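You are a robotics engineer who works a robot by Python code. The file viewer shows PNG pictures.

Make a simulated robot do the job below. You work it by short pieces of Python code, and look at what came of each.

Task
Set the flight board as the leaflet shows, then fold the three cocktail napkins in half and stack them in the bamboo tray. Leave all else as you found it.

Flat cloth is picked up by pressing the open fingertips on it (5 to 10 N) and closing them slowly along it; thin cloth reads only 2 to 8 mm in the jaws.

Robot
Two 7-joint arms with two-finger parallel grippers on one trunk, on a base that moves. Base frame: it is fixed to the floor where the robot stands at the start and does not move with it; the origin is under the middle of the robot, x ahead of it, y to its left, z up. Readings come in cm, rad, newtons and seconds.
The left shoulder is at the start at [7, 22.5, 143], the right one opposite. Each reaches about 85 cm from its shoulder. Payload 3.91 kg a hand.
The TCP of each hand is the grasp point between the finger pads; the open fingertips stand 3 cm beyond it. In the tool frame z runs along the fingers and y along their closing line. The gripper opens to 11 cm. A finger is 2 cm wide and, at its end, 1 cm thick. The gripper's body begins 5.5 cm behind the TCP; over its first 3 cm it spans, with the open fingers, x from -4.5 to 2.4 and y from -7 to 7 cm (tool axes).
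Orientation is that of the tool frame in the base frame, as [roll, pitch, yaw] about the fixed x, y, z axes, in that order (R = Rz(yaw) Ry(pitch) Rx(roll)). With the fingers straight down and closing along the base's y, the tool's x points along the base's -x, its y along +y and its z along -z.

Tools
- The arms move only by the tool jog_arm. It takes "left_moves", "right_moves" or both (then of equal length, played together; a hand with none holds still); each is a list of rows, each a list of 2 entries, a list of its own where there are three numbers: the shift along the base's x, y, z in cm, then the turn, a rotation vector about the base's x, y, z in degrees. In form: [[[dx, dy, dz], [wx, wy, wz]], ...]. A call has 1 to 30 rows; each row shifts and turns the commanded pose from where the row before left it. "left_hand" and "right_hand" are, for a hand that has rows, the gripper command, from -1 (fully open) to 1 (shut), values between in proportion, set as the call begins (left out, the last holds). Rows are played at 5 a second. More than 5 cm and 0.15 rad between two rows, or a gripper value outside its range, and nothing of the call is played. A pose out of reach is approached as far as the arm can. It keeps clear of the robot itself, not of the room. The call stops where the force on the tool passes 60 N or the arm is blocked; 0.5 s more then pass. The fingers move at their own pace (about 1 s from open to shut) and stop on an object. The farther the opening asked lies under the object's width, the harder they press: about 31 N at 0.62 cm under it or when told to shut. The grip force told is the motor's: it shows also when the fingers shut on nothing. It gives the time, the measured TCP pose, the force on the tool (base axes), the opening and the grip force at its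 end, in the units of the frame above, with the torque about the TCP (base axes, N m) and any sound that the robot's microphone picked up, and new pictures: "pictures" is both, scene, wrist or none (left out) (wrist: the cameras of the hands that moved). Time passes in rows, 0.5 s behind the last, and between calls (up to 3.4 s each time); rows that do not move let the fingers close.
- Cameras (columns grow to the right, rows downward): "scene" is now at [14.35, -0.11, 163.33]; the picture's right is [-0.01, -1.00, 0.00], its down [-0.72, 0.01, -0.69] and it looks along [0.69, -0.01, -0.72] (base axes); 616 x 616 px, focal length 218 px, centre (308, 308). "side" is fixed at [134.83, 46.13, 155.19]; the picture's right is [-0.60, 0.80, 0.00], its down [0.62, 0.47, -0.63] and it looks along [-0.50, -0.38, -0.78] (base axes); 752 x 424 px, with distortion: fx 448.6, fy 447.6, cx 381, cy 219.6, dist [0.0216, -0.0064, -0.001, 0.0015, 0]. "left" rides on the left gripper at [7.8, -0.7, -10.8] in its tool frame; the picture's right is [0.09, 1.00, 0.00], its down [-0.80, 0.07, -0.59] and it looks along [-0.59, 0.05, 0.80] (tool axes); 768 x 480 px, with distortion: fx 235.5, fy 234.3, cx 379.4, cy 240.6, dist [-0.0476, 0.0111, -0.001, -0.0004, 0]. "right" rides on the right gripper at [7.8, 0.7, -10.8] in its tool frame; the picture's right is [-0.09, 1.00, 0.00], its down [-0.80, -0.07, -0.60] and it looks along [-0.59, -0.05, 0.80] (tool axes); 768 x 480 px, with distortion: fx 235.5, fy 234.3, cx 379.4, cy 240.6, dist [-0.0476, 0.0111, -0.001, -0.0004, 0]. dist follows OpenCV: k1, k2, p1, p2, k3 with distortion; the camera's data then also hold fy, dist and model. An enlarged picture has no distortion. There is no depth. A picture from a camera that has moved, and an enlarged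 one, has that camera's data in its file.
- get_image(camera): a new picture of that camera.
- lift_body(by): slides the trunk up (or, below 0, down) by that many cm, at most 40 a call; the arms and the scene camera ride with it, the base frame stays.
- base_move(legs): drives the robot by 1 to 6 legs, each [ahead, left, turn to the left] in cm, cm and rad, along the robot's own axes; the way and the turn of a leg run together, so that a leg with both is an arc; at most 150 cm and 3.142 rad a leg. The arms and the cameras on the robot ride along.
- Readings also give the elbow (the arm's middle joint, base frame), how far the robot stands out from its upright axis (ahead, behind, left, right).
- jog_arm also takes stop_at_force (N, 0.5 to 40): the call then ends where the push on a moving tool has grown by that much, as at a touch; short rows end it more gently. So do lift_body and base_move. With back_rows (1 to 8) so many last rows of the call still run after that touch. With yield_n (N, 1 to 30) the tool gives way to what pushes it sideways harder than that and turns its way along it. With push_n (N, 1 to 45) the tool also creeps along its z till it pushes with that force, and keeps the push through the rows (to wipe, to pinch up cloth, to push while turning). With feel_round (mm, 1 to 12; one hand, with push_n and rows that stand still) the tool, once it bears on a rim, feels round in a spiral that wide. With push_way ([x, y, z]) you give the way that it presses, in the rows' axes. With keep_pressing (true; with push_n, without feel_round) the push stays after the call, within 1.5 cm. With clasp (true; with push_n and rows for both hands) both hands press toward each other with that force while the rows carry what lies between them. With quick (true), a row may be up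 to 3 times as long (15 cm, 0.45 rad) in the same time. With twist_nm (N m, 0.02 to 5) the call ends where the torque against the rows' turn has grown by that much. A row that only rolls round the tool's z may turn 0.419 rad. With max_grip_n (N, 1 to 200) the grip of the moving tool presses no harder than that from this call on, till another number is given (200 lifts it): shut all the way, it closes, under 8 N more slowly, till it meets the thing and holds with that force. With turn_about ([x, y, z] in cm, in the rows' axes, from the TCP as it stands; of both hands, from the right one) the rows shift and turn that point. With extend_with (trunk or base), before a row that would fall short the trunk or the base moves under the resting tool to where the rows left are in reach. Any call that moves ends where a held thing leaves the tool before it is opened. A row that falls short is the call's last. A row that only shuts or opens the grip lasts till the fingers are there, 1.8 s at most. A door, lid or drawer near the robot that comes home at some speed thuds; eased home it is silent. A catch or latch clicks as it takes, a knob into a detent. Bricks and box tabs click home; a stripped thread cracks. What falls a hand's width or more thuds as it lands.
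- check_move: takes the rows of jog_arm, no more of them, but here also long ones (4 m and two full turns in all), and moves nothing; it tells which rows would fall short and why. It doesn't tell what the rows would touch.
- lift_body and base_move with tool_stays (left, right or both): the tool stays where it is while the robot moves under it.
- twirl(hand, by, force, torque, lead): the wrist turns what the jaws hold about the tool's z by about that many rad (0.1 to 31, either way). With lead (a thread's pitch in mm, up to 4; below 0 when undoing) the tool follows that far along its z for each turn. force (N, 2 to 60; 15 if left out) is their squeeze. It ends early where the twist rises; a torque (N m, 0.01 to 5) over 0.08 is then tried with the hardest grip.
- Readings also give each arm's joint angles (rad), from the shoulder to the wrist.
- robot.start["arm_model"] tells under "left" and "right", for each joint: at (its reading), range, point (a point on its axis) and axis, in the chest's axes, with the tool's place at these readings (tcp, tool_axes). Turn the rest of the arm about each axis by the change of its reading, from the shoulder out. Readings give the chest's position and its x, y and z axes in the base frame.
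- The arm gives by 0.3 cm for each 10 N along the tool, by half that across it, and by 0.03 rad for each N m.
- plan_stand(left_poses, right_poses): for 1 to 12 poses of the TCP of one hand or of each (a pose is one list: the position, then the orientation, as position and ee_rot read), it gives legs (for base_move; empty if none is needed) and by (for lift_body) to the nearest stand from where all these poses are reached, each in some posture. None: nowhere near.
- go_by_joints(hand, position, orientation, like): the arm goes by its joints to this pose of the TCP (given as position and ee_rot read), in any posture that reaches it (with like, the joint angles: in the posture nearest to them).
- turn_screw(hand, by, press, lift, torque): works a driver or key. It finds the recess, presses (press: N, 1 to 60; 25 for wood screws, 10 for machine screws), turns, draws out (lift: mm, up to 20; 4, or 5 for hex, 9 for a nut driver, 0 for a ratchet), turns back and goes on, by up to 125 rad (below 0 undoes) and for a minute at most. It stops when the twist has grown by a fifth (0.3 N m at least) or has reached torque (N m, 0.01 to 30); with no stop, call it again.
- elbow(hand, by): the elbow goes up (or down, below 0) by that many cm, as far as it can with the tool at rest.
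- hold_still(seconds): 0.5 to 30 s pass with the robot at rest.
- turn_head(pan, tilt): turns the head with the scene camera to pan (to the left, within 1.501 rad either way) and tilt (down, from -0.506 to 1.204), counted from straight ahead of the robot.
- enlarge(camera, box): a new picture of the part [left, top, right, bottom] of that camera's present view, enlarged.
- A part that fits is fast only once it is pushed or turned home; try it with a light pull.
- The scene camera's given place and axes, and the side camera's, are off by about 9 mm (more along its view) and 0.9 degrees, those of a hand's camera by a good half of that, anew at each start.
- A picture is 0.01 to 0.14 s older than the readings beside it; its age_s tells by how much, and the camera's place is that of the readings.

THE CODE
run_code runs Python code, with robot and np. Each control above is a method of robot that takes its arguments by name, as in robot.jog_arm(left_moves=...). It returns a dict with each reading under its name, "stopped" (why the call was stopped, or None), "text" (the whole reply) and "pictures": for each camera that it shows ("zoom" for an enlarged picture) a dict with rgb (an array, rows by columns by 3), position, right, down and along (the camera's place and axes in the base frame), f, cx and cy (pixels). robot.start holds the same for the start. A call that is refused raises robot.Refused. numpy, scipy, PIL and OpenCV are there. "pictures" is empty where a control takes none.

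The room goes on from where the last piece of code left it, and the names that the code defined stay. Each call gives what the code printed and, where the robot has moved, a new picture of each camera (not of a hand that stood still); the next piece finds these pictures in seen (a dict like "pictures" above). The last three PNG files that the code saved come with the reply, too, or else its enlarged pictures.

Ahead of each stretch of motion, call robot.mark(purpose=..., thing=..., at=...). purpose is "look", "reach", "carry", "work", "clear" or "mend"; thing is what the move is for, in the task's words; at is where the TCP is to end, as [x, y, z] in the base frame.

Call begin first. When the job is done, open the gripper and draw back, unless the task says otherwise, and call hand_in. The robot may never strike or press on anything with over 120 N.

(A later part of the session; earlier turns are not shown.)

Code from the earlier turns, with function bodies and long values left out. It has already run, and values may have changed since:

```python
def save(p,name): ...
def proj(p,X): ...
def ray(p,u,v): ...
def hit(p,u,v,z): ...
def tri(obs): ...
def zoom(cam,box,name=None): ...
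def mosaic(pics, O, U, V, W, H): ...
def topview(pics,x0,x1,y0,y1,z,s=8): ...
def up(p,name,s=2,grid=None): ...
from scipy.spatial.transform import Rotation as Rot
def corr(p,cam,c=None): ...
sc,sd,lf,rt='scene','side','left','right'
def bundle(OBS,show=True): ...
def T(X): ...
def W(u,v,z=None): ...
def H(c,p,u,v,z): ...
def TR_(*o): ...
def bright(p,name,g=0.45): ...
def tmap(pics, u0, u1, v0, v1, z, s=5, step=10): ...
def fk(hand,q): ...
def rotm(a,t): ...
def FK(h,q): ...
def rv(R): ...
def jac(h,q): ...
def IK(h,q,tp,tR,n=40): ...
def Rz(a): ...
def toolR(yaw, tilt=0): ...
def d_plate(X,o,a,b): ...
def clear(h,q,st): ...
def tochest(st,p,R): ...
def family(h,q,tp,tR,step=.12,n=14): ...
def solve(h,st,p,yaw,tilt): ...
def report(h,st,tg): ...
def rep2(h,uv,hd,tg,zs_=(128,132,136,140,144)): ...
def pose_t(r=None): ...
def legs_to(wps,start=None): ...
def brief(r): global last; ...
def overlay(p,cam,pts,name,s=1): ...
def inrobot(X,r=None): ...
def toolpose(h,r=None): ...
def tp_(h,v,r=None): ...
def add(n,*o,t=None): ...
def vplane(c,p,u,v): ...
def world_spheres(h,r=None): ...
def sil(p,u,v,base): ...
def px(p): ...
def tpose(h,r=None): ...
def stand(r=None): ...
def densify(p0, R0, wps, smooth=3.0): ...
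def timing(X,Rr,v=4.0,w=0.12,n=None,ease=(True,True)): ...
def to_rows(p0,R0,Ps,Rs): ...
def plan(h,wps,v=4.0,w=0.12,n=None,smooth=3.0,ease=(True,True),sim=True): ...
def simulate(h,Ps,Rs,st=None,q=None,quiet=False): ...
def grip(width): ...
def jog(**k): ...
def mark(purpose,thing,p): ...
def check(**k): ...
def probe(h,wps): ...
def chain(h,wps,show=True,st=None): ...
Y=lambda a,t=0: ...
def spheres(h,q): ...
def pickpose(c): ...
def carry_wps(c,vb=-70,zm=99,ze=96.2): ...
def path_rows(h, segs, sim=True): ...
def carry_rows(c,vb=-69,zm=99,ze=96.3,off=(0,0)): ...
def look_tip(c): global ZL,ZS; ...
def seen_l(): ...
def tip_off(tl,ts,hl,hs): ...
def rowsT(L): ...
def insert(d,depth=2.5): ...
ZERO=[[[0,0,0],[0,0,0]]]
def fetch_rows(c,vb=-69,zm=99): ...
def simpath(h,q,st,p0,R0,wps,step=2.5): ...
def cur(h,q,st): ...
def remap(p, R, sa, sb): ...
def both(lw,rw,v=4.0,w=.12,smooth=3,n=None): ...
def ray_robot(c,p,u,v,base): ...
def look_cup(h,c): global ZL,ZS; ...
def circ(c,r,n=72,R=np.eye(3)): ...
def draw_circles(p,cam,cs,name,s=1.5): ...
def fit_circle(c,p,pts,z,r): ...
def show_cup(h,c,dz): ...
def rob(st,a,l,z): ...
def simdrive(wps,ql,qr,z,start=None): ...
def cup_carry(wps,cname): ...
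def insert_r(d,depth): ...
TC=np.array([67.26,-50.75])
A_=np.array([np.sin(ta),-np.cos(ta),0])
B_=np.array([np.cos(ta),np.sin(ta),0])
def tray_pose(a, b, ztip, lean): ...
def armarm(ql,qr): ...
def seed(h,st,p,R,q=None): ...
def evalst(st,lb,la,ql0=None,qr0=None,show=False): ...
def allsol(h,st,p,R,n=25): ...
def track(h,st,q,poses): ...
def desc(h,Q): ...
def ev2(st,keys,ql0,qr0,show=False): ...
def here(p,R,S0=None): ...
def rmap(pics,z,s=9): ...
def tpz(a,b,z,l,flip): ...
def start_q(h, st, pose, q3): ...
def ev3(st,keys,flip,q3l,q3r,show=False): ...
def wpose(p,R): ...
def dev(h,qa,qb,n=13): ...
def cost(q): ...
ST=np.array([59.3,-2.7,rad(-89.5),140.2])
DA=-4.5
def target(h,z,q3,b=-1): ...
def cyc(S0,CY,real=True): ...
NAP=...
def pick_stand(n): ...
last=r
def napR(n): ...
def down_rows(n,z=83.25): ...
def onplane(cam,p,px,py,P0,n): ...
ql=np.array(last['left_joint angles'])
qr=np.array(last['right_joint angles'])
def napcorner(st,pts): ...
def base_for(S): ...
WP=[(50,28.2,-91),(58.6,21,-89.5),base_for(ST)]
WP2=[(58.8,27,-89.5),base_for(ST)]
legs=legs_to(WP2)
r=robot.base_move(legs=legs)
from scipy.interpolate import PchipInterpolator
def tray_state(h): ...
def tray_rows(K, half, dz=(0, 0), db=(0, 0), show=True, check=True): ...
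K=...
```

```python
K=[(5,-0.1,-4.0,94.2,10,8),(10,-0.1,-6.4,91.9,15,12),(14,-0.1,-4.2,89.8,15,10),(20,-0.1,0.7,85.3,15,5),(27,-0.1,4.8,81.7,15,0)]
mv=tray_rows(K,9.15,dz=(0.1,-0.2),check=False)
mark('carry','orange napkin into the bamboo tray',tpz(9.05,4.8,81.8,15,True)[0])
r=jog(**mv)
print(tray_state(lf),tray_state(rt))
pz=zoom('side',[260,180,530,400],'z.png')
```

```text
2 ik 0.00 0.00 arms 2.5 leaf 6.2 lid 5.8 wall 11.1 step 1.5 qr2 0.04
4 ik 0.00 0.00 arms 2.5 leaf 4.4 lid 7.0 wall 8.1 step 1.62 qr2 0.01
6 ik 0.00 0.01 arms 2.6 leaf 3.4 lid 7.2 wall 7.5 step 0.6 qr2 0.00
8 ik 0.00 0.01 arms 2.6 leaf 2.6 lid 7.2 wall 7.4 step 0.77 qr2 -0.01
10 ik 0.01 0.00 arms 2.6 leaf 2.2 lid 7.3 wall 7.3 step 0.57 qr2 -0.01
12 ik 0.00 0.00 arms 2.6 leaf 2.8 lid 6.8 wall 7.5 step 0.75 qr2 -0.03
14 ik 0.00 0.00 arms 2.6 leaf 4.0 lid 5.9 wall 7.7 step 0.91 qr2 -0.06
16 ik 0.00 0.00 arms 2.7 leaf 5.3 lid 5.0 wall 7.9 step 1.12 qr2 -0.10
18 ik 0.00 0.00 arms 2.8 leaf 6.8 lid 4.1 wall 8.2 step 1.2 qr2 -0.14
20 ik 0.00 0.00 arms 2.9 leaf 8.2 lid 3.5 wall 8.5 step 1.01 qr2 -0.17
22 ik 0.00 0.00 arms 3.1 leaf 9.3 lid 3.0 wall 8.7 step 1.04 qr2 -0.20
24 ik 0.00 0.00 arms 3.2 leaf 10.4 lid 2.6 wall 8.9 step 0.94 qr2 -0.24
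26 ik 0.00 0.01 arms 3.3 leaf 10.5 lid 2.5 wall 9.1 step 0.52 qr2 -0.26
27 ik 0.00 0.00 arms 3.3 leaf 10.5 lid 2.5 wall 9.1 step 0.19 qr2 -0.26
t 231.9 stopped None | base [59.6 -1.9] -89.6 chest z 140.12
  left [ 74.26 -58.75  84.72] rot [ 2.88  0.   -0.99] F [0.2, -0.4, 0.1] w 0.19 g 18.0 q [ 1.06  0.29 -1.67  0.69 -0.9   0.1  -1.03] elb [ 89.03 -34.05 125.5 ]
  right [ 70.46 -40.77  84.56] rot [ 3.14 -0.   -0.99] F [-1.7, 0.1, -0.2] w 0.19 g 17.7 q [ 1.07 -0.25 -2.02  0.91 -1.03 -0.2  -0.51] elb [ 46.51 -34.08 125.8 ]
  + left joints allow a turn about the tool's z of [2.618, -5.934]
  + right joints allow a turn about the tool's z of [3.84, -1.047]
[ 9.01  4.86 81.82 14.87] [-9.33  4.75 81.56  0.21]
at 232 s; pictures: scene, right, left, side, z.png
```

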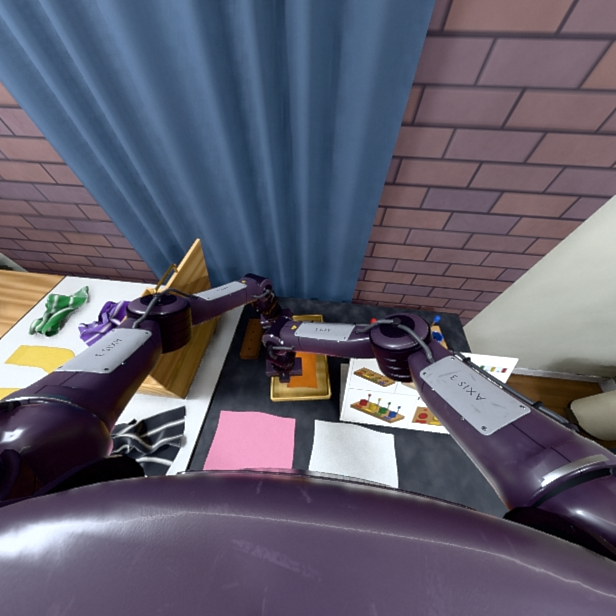

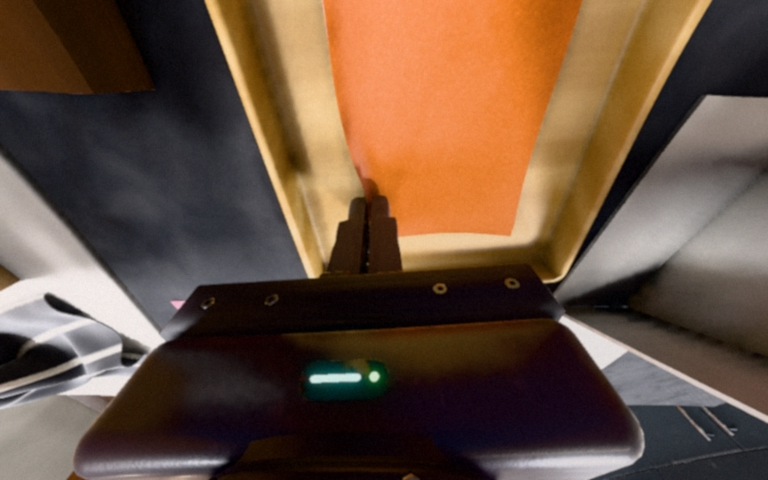

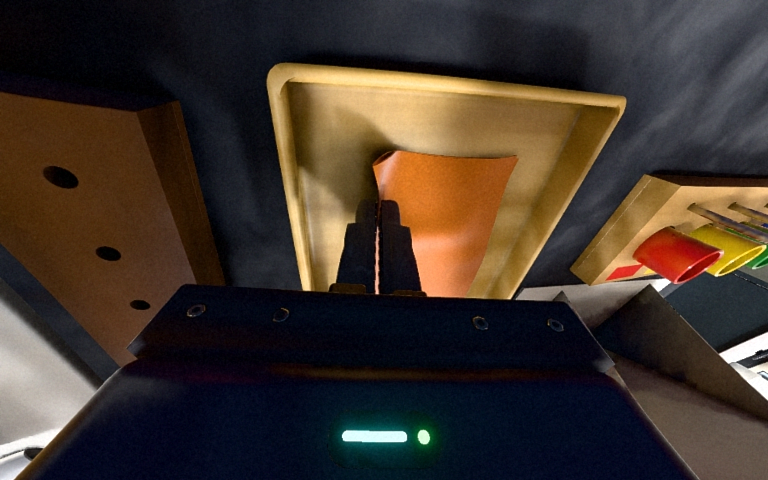

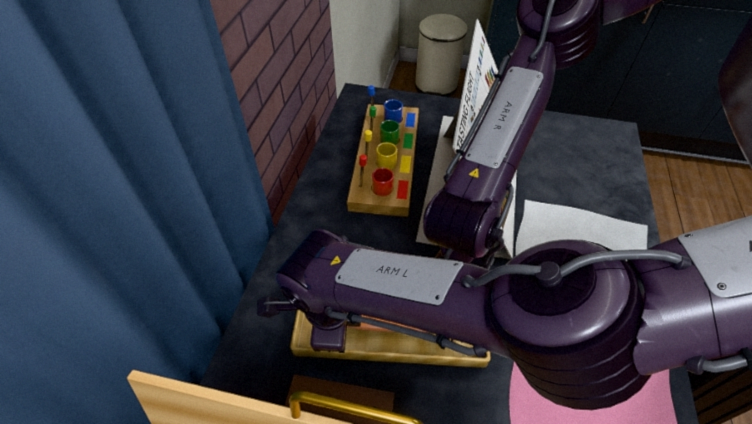

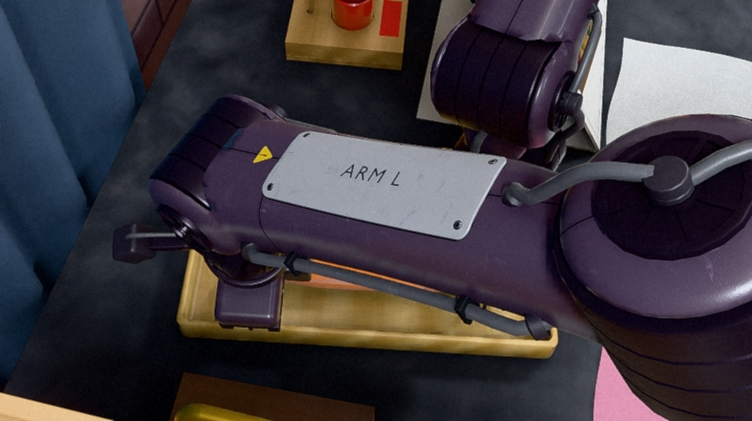

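```python
print(last['time'],tray_state(lf),tray_state(rt),last['left_width'],last['right_width'])
mark('clear','orange napkin',tpz(9.15+DA,-1,88,0,True)[0])
r=jog(left_moves=ZERO,right_moves=ZERO,left_hand=grip(4.6),right_hand=grip(4.6))
```

```text
231.9 [ 9.01  4.86 81.82 14.87] [-9.33  4.75 81.56  0.21] 0.19 0.19
t 233.1 stopped None | base [59.6 -1.9] -89.6 chest z 140.12
  left [ 74.24 -58.8   84.74] rot [ 2.88  0.   -0.99] F [1.5, -0.4, -0.3] w 4.58 g 0.1 q [ 1.06  0.28 -1.67  0.68 -0.9   0.1  -1.04] elb [ 88.9 -34.1 125.5]
  right [ 70.52 -40.79  84.56] rot [-3.14  0.   -0.99] F [-0.8, -0.2, 0.0] w 4.61 g 0.0 q [ 1.07 -0.25 -2.01  0.9  -1.03 -0.2  -0.51] elb [ 46.55 -33.99 125.8 ]
  + left_mean force [1.04, -0.49, -0.31]
  + right_mean force [-0.88, -0.02, -0.05]
  + left joints allow a turn about the tool's z of [2.618, -5.934]
  + right joints allow a turn about the tool's z of [3.84, -1.047]
at 233 s; pictures: scene, right, left, side
```

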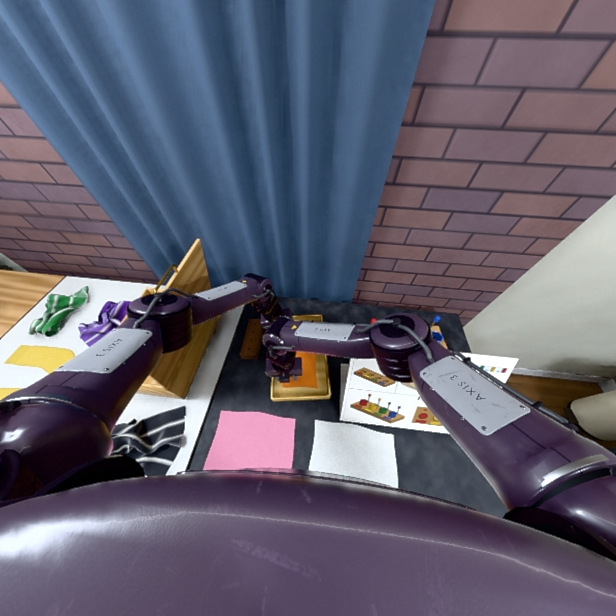

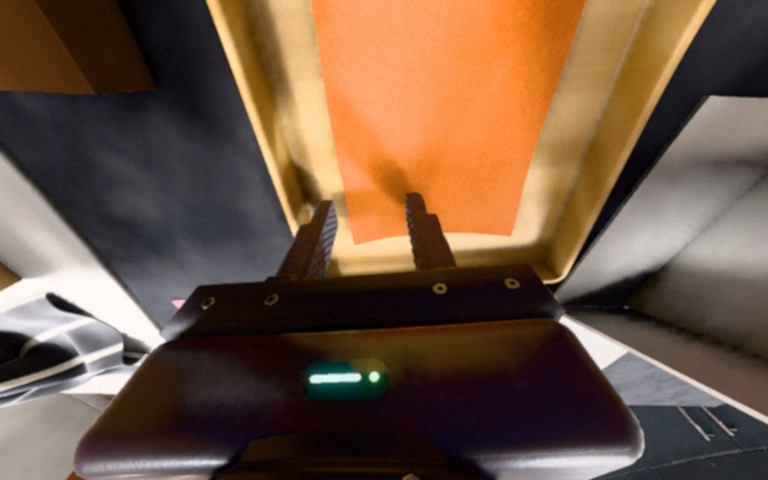

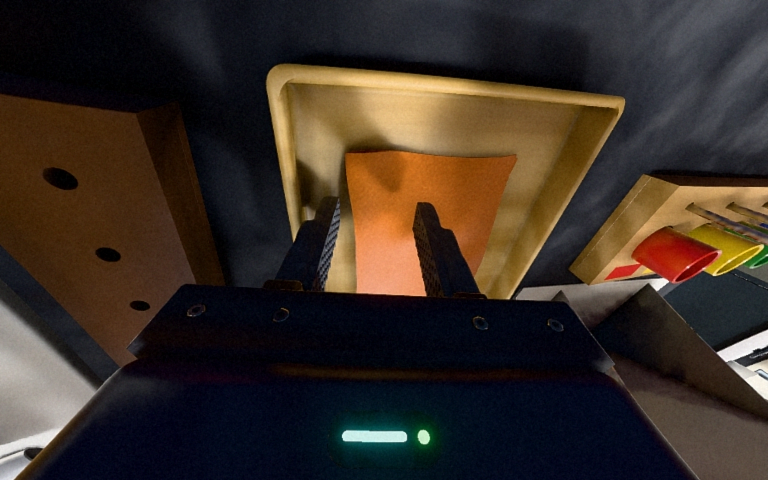

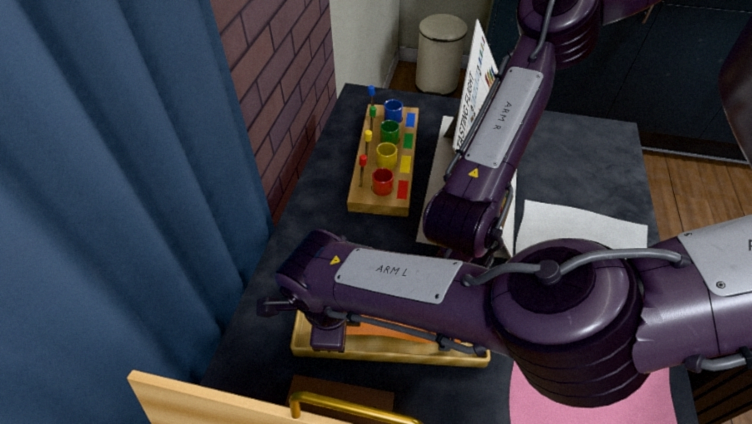

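```python
pics1=dict(seen)
def tb(cam,p,x,y,z=80.6):
    d=np.array(T(H(cam,p,x,y,z)))[:2]-TC;return np.round([d@A_[:2],d@B_[:2]],1)
print('corners a,b',tb('left',seen['left'],346,153),tb('left',seen['left'],516,154),tb('right',seen['right'],355,244),tb('right',seen['right'],512,235))
K=[(4,-0.3,4.3,85.3,10,0),(10,DA,-1,88,0,0)]
mv=tray_rows(K,9.3)
r=jog(**mv)
ql=np.array(last['left_joint angles']);qr=np.array(last['right_joint angles'])
print(pick_stand('white'))
Sw=pick_stand('white')[0]
WPw=[(59.3,24,-89.6),base_for(Sw)]
print(WPw,simdrive(WPw,ql,qr,140.15))
```

```text
corners a,b [12.6  6.6] [12.5 -5.3] [-12.7   6.5] [-12.9  -5.8]
2 ik 0.00 0.00 arms 3.3 leaf 10.8 lid 2.4 wall 9.0 step 1.03 qr2 -0.23
4 ik 0.00 0.00 arms 3.2 leaf 10.5 lid 2.8 wall 8.9 step 0.94 qr2 -0.19
6 ik 0.00 0.00 arms 3.0 leaf 8.7 lid 3.9 wall 9.6 step 1.52 qr2 -0.11
8 ik 0.00 0.00 arms 2.9 leaf 6.0 lid 5.7 wall 11.0 step 1.72 qr2 0.00
10 ik 0.00 0.00 arms 2.8 leaf 4.8 lid 6.8 wall 11.8 step 0.51 qr2 0.05
every row is in reach
t 236.0 stopped None | base [59.6 -1.9] -89.6 chest z 140.12
  left [ 67.06 -55.58  91.06] rot [ 3.14 -0.01 -0.99] F [2.4, -0.9, -0.5] w 4.58 g 0.1 q [ 1.17  0.18 -1.67  0.94 -1.18 -0.22 -0.69] elb [ 86.03 -36.1  128.3 ]
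  right [ 63.96 -37.27  90.98] rot [-3.14  0.   -0.99] F [-0.1, -0.4, 0.5] w 4.61 g 0.0 q [ 1.21  0.06 -1.93  1.48 -1.16 -0.33 -0.3 ] elb [ 37.46 -37.15 128.8 ]
  + left joints allow a turn about the tool's z of [2.793, -5.76]
  + right joints allow a turn about the tool's z of [3.491, -3.142]
(array([ 51.77,  27.79,  -1.8 , 140.2 ]), np.float64(-1.6471646668355722))
{'leaf': 4.3, 'lid': 6.5, 'wall': 13.8, 'leg': -0.6, 'col': 4.5, 'cupboard': 99.0}
[(59.3, 24, -89.6), (np.float64(51.97923204553559), np.float64(28.577116202448085), np.float64(-103.07558357275065))] [[-25.88, -0.14, 0.0001], [-3.75, -7.8, -0.2352]]
at 236 s; pictures: scene, right, left, side
```

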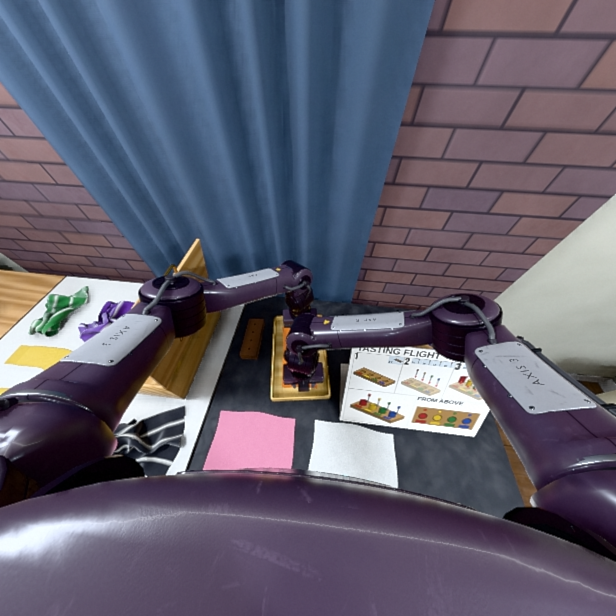

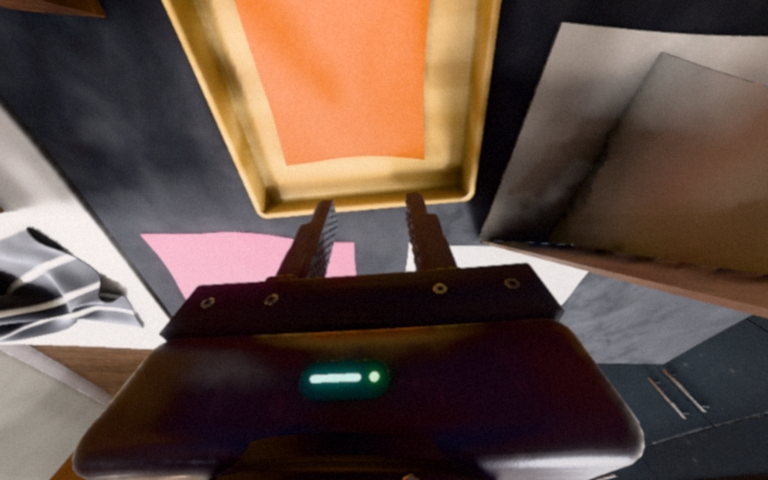

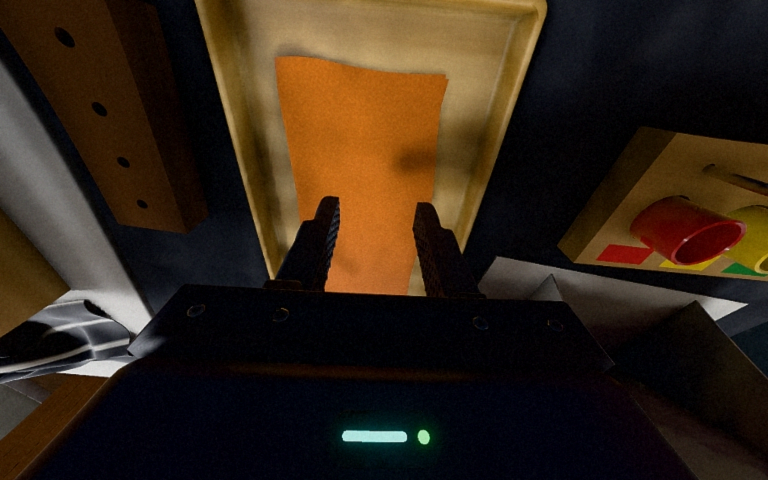

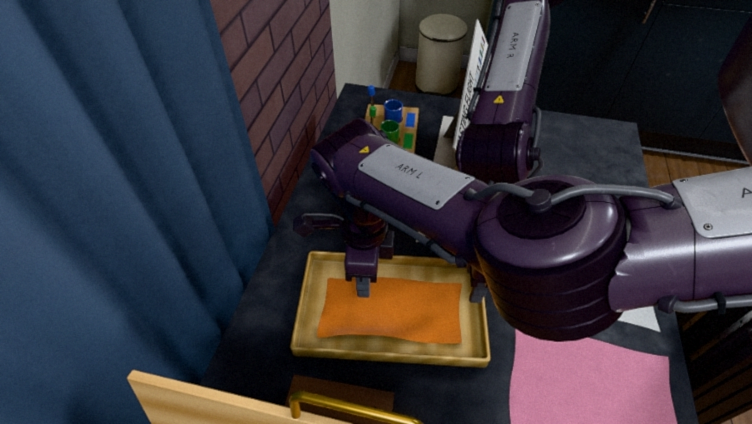

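```python
B,A=NAP['white']
mark('reach','white napkin',np.r_[B,83.25])
r=robot.base_move(legs=legs_to(WPw));brief(r);print(stand())
pz=zoom('side',[460,120,720,370],'z.png')
```

```text
t 239.3 stopped None | base [52. 29.] -102.7 chest z 140.12
  left [ 46.26 -25.32  91.04] rot [-3.14 -0.01 -1.23] F [0.5, -0.6, 0.0] w 4.58 g 0.0 q [ 1.17  0.17 -1.68  0.92 -1.19 -0.21 -0.7 ] elb [ 69.06 -10.87 128.3 ]
  right [47.67 -6.76 90.98] rot [-3.14 -0.   -1.23] F [-0.5, -0.1, 0.2] w 4.61 g 0.1 q [ 1.21  0.06 -1.93  1.48 -1.15 -0.34 -0.3 ] elb [ 21.97  -0.52 128.7 ]
[ 51.47  27.91  -1.79 140.12]
at 239 s; pictures: scene, right, left, side, z.png
```

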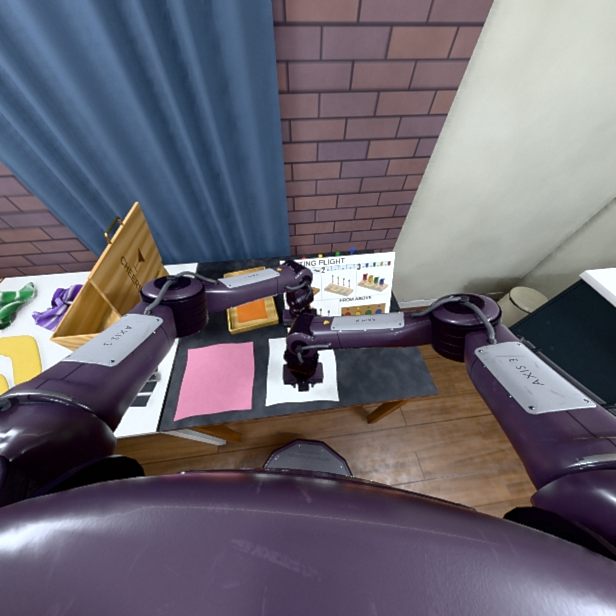

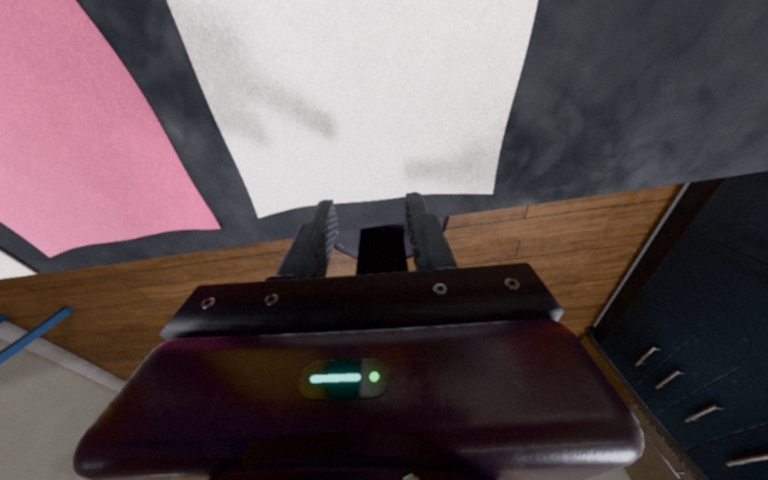

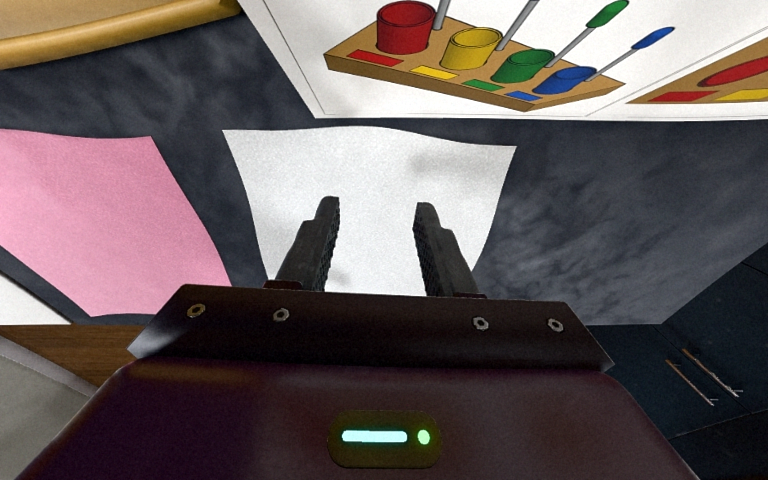

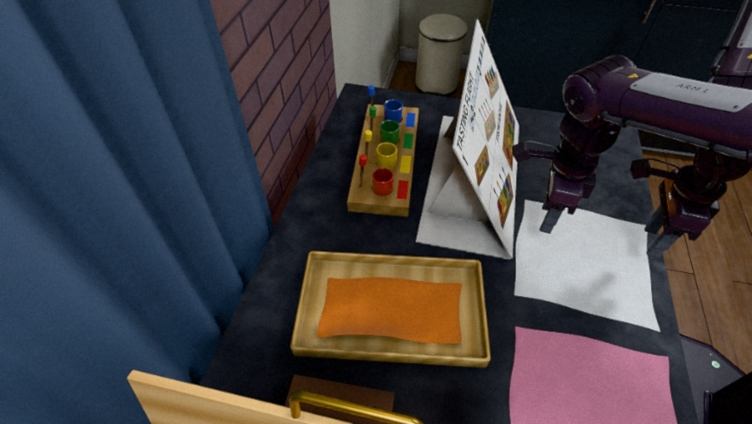

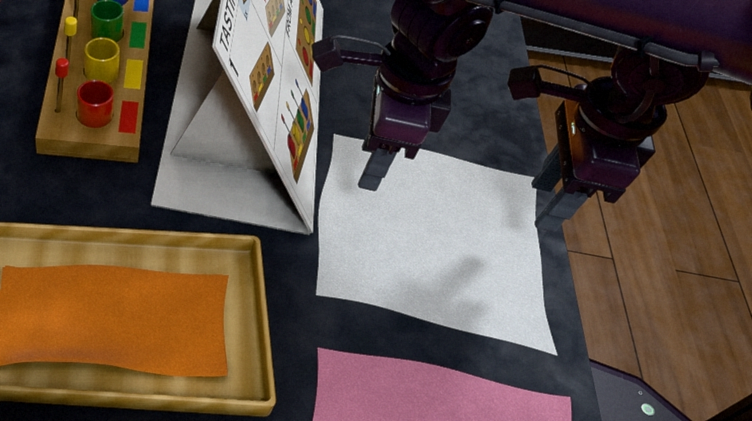

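```python
def tc(cam,x,y,z=80.0): return np.array(T(H(cam,seen[cam],x,y,z)))[:2]
c=[tc('left',222,130),tc('left',517,146),tc('right',258,218),tc('right',494,194)]
print(c,(c[0]+c[1])/2,(c[2]+c[3])/2,'back mid',tc('left',370,126),'front mid',tc('right',370,199))
mb,ma=(c[0]+c[1])/2,(c[2]+c[3])/2
for v in(-25.5,-6.75): print(v,np.interp(v,[mb[1],ma[1]],[mb[0],ma[0]]))
print(NAP['white'])
```

```text
[array([ 59.12, -29.06]), array([ 34.23, -27.59]), array([60.9 , -3.66]), array([36.08, -2.35])] [ 46.67 -28.32] [48.49 -3.  ] back mid [ 46.85 -29.14] front mid [48.56 -3.83]
-25.5 46.8775029620853
-6.75 48.22154917061611
(array([ 46.85, -25.7 ]), array([48.3 , -6.75]))
at 239 s; pictures: none, as the robot has not moved
```

```python
NAP['white']=(np.array([46.87,-25.3]),np.array([48.25,-6.85]))
mark('reach','white napkin',np.r_[NAP['white'][0],83.25])
L,R_=down_rows('white')
r=jog(left_moves=L,right_moves=R_,left_hand=grip(5.0),right_hand=grip(5.0))
r=jog(left_moves=ZERO*5,right_moves=ZERO*5,push_n=9)
```

```text
left 6 rows; ik err 0.00 clear leaflet/lid/wall [ 0.96 28.87 42.02] end [ 0.96 33.66 42.02] q end [ 1.04 -0.01 -1.76  0.51 -1.02 -0.11 -0.88]
right 6 rows; ik err 0.00 clear leaflet/lid/wall [17.01 48.72 60.47] end [17.01 49.75 60.48] q end [ 1.07 -0.03 -2.03  1.2  -0.99 -0.32 -0.46]
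t 241.6 stopped None | base [52.1 29. ] -102.7 chest z 140.12
  left [ 47.06 -25.22  83.24] rot [-3.14 -0.   -1.23] F [-0.3, -1.7, -0.3] w 4.99 g 0.1 q [ 1.04  0.03 -1.75  0.59 -1.02 -0.14 -0.85] elb [ 65.28  -8.3  124.79]
  right [48.38 -6.92 83.23] rot [ 3.14  0.   -1.23] F [0.2, -0.4, 0.6] w 5.02 g 0.2 q [ 1.07 -0.03 -2.02  1.21 -0.99 -0.33 -0.46] elb [ 25.     0.86 124.9 ]
  + left joints allow a turn about the tool's z of [2.793, -5.76]
  + right joints allow a turn about the tool's z of [5.934, -2.967]
t 242.9 stopped None | base [52.1 29. ] -102.7 chest z 140.12
  left [ 47.04 -25.27  83.14] rot [-3.14 -0.   -1.23] F [1.2, 1.8, 9.0] w 4.99 g 0.2 q [ 1.04  0.01 -1.76  0.55 -1.02 -0.13 -0.87] elb [ 64.73  -8.05 124.7 ]
  right [48.38 -6.96 83.12] rot [ 3.14  0.   -1.23] F [-1.1, -3.2, 6.9] w 4.99 g 0.1 q [ 1.06 -0.03 -2.02  1.2  -0.99 -0.33 -0.47] elb [ 25.14   0.91 124.8 ]
  + left_mean force [1.02, 1.06, 8.52]
  + right_mean force [-0.95, -2.98, 7.97]
  + left joints allow a turn about the tool's z of [2.793, -5.76]
  + right joints allow a turn about the tool's z of [5.934, -2.967]
at 243 s; pictures: scene, right, left, side
```

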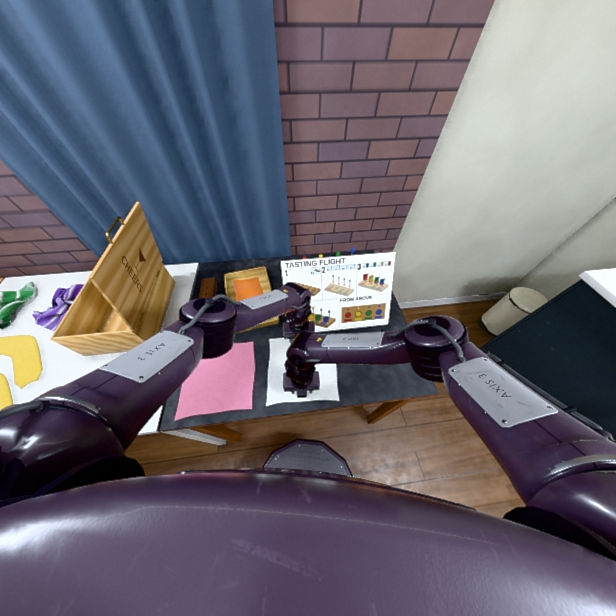

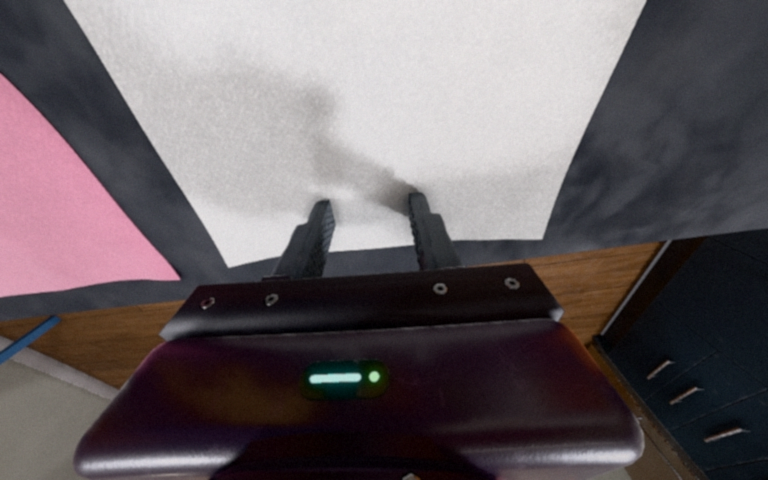

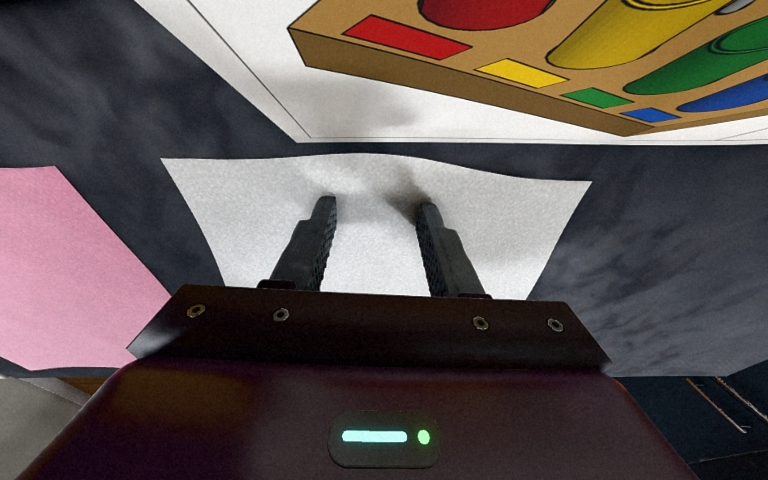

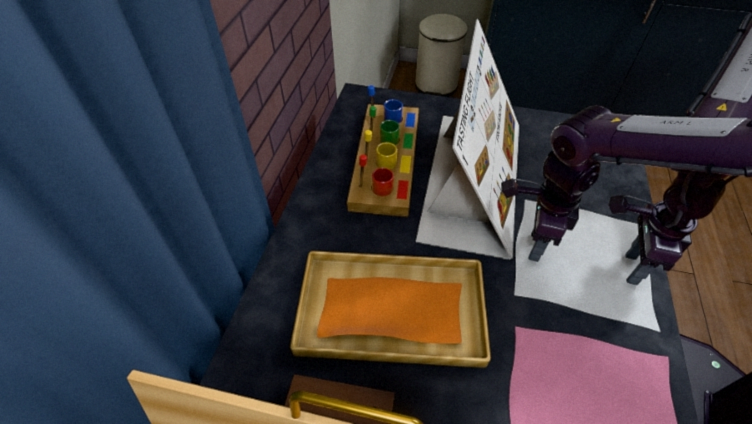

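```python
r=jog(left_moves=ZERO*8,right_moves=ZERO*8,push_n=9,left_hand=1,right_hand=1,max_grip_n=7.5)
```

```text
t 249.4 stopped None | base [52.1 29. ] -102.7 chest z 140.13
  left [ 46.82 -25.31  83.15] rot [ 3.14  0.   -1.22] F [0.1, -0.5, 10.4] w 0.22 g 6.6 q [ 1.04  0.   -1.75  0.53 -1.02 -0.12 -0.87] elb [ 64.51  -8.06 124.7 ]
  right [48.26 -6.94 83.11] rot [ 3.14  0.   -1.23] F [-3.3, -2.3, 9.1] w 0.22 g 12.7 q [ 1.06 -0.03 -2.02  1.2  -0.99 -0.33 -0.47] elb [ 25.14   0.91 124.8 ]
  + left_mean force [-0.09, -0.96, 9.12]
  + right_mean force [-3.35, -2.47, 9.22]
  + left joints allow a turn about the tool's z of [2.793, -5.76]
  + right joints allow a turn about the tool's z of [5.934, -2.967]
at 249 s; pictures: scene, right, left, side
```

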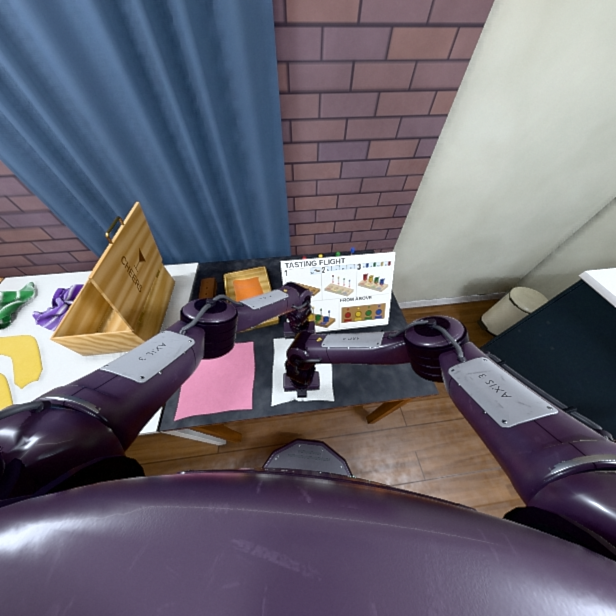

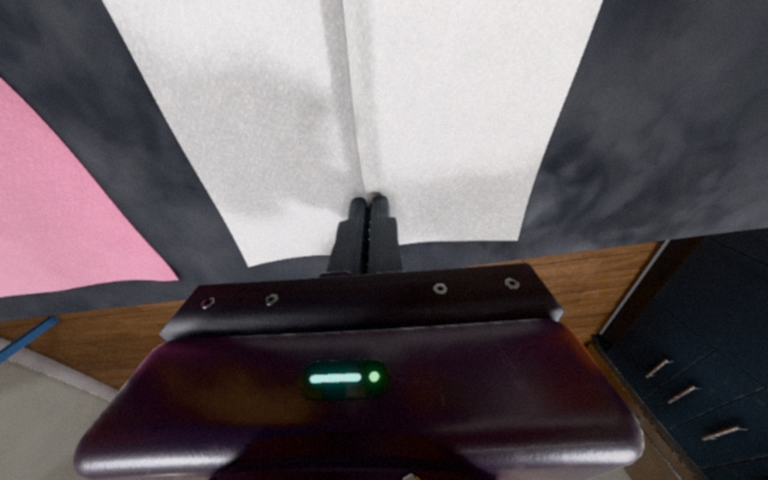

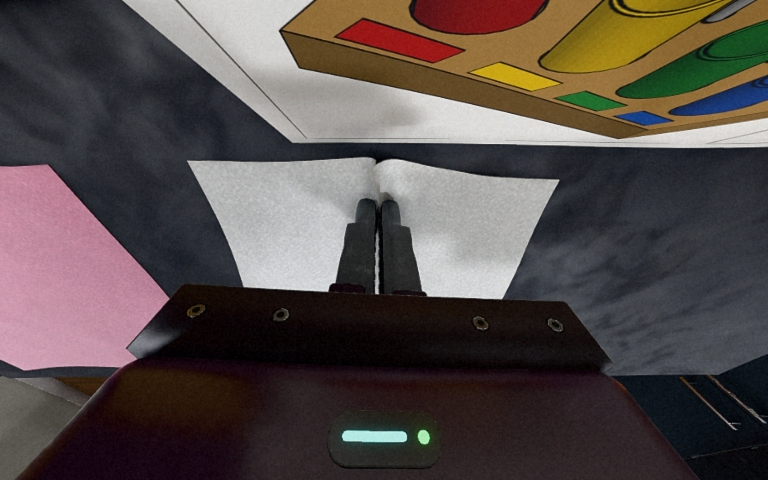

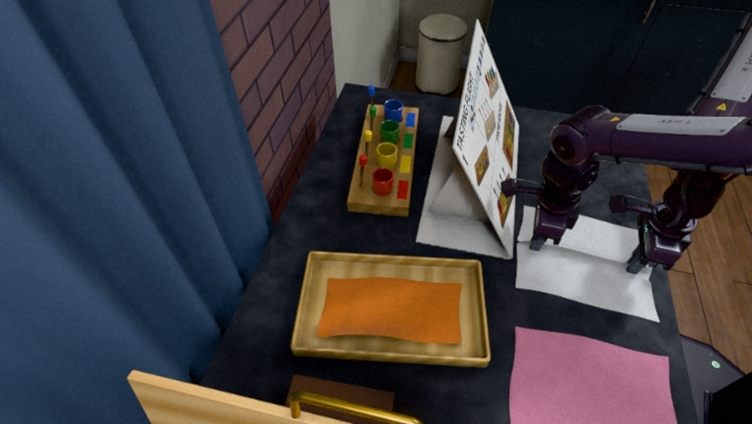

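```python
pl,Rl=tpose(lf);pr,Rr_=tpose(rt)
mark('work','white napkin',np.r_[pl[:2],97.7])
L,R_=both([(np.r_[pl[:2],98.0],Rl)],[(np.r_[pr[:2],98.0],Rr_)],v=1.5)
r=jog(left_moves=L,right_moves=R_,max_grip_n=20)
pz=zoom('side',[490,110,752,330],'z.png')
ql=np.array(last['left_joint angles']);qr=np.array(last['right_joint angles'])
WP3=[(58.8,26,-89.5),base_for(ST)]
print(WP3,simdrive(WP3,ql,qr,140.15))
```

```text
left 13 rows; ik err 0.01 clear leaflet/lid/wall [ 1.13 26.42 42.01] end [ 8.24 26.42 42.01] q end [ 1.26  0.25 -1.6   1.09 -1.34 -0.21 -0.6 ]
right 13 rows; ik err 0.01 clear leaflet/lid/wall [17.08 47.38 60.38] end [24.21 47.38 60.38] q end [ 1.3   0.08 -1.82  1.61 -1.32 -0.28 -0.2 ]
t 253.1 stopped None | base [52.1 29. ] -102.7 chest z 140.12
  left [ 46.98 -25.23  97.55] rot [ 3.14  0.   -1.23] F [1.0, -0.9, -0.9] w 0.19 g 17.8 q [ 1.28  0.27 -1.64  1.13 -1.31 -0.19 -0.58] elb [ 71.76 -12.18 131.6 ]
  right [48.36 -6.88 97.65] rot [ 3.14  0.   -1.23] F [-0.8, -0.6, 0.3] w 0.19 g 18.7 q [ 1.37  0.06 -1.9   1.63 -1.25 -0.23 -0.15] elb [ 21.86  -2.01 133.5 ]
  + left joints allow a turn about the tool's z of [2.967, -3.665]
  + right joints allow a turn about the tool's z of [3.142, -3.142]
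{'leaf': 7.3, 'lid': 6.4, 'wall': 13.4, 'leg': -0.4, 'col': 3.9, 'cupboard': 99.0}
[(58.8, 26, -89.5), (np.float64(59.45631194824765), np.float64(-1.449709621583513), np.float64(-89.5))] [[2.24, 7.02, 0.2299], [27.45, 0.42, 0.0]]
at 253 s; pictures: scene, right, left, side, z.png
```

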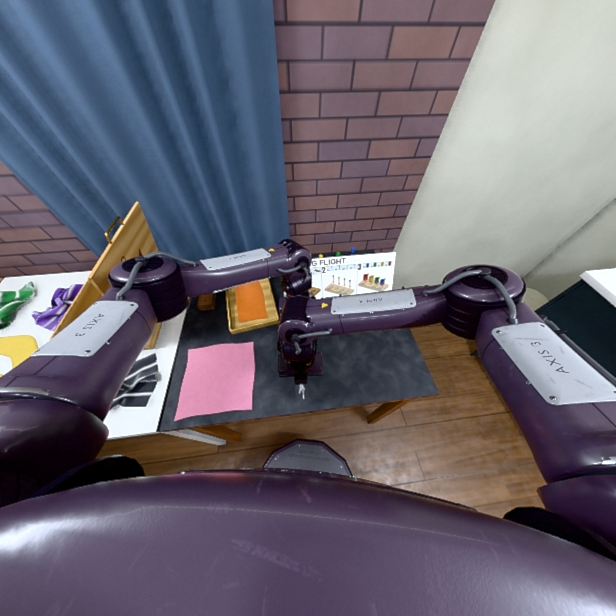

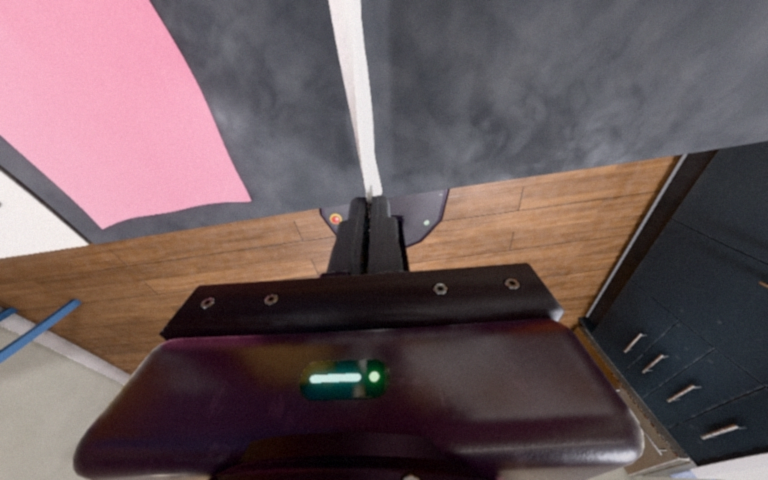

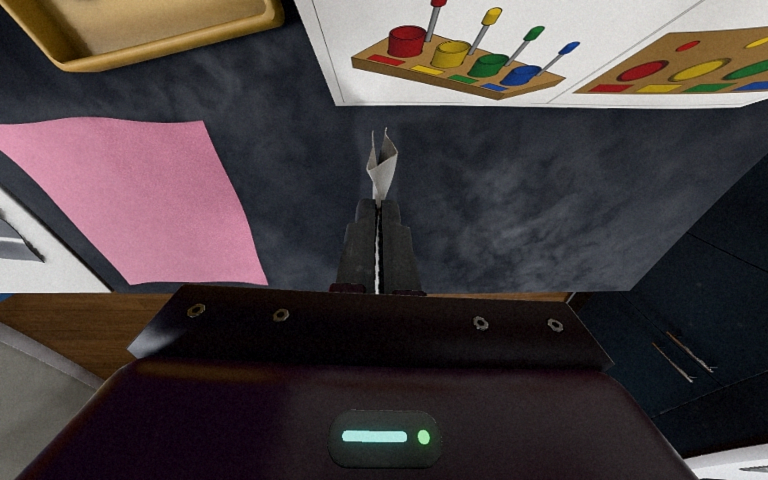

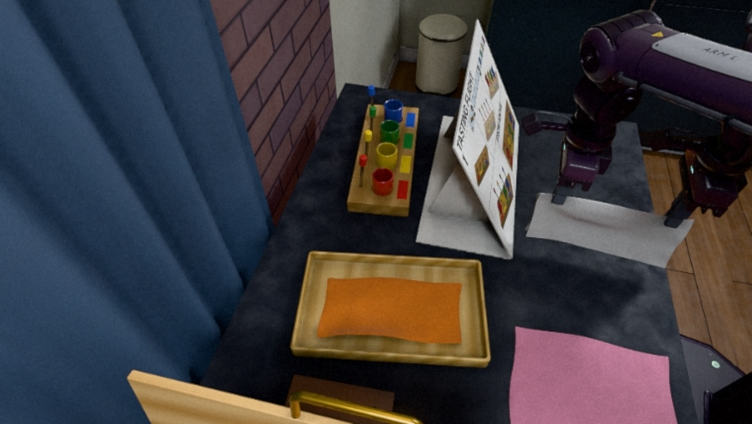

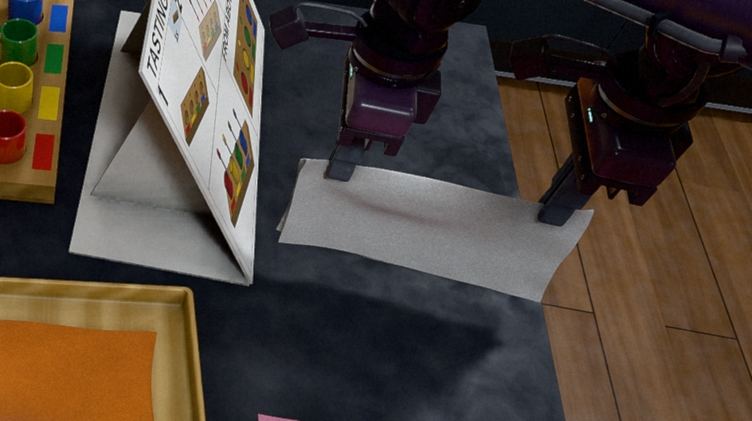

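```python
pl,_=tpose(lf);pr,_=tpose(rt);n_=np.cross(pl-pr,[0,0,1]);n_/=np.linalg.norm(n_)
for nm,(x,y) in dict(topB=(302,158),botB=(279,242),botA=(541,301),topA=(593,210),tipB=(337,180),tipA=(551,224)).items(): print(nm,onplane('side',pz,x,y,pl,n_))
WP3=[(58.8,26,-89.5),(59.1,-1.8,-89.5)]
mark('carry','white napkin to the bamboo tray',[67.5,-54.6,97.5])
r=robot.base_move(legs=legs_to(WP3));brief(r);print(stand(),tray_state(lf),tray_state(rt))
half=np.linalg.norm(tpose(lf)[0][:2]-tpose(rt)[0][:2])/2;print(half)
K=[(5,-0.2,-4.0,94.4,10,8),(10,-0.2,-6.4,91.8,15,12),(14,-0.2,-4.2,89.7,15,10),(20,-0.2,0.5,85.4,15,5),(27,-0.2,4.5,82.0,15,0)]
mv=tray_rows(K,half,dz=(0.1,-0.1))
```

```text
topB [ 46.72 -28.68  94.95]
botB [ 46.81 -27.59  82.36]
botA [48.72 -2.14 82.7 ]
topA [48.56 -4.17 96.23]
tipB [ 47.   -24.94  93.1 ]
tipA [48.41 -6.29 93.46]
t 256.7 stopped None | base [58.7 -2.4] -89.8 chest z 140.12
  left [ 66.16 -55.33  97.68] rot [-3.14 -0.   -0.99] F [1.7, -1.6, -0.8] w 0.19 g 18.6 q [ 1.28  0.27 -1.64  1.14 -1.31 -0.19 -0.56] elb [ 87.28 -37.21 131.7 ]
  right [ 63.35 -37.12  97.71] rot [ 3.14  0.   -1.  ] F [-0.1, -0.4, -0.5] w 0.19 g 18.9 q [ 1.37  0.06 -1.9   1.63 -1.25 -0.23 -0.15] elb [ 36.4  -38.54 133.5 ]
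[ 58.69  -2.62  -1.57 140.12] [ 4.35 -1.82 94.68  0.02] [-14.09  -1.69  94.71   0.32]
9.214532001138204
2 ik 0.00 0.00 arms 2.6 leaf 5.1 lid 7.4 wall 10.5 step 1.19 qr2 0.03
4 ik 0.00 0.00 arms 2.7 leaf 4.2 lid 7.7 wall 8.0 step 1.24 qr2 -0.03
6 ik 0.00 0.00 arms 2.7 leaf 3.6 lid 7.5 wall 7.5 step 0.53 qr2 -0.05
8 ik 0.00 0.00 arms 2.7 leaf 2.6 lid 7.5 wall 7.4 step 0.84 qr2 -0.06
10 ik 0.00 0.00 arms 2.6 leaf 2.2 lid 7.7 wall 7.4 step 0.62 qr2 -0.06
12 ik 0.00 0.00 arms 2.7 leaf 2.8 lid 7.2 wall 7.5 step 0.75 qr2 -0.09
14 ik 0.00 0.00 arms 2.8 leaf 4.0 lid 6.3 wall 7.7 step 0.9 qr2 -0.12
16 ik 0.00 0.00 arms 2.8 leaf 5.2 lid 5.5 wall 7.9 step 1.08 qr2 -0.15
18 ik 0.00 0.00 arms 2.9 leaf 6.7 lid 4.7 wall 8.2 step 1.14 qr2 -0.18
20 ik 0.00 0.00 arms 3.0 leaf 7.9 lid 4.1 wall 8.5 step 0.96 qr2 -0.22
22 ik 0.00 0.00 arms 3.2 leaf 9.0 lid 3.7 wall 8.7 step 1.0 qr2 -0.25
24 ik 0.00 0.00 arms 3.3 leaf 10.1 lid 3.3 wall 8.9 step 0.9 qr2 -0.28
26 ik 0.00 0.01 arms 3.5 leaf 10.8 lid 3.2 wall 9.1 step 0.5 qr2 -0.30
27 ik 0.00 0.00 arms 3.5 leaf 10.8 lid 3.2 wall 9.1 step 0.18 qr2 -0.31
every row is in reach
at 257 s; pictures: scene, right, left, side
```

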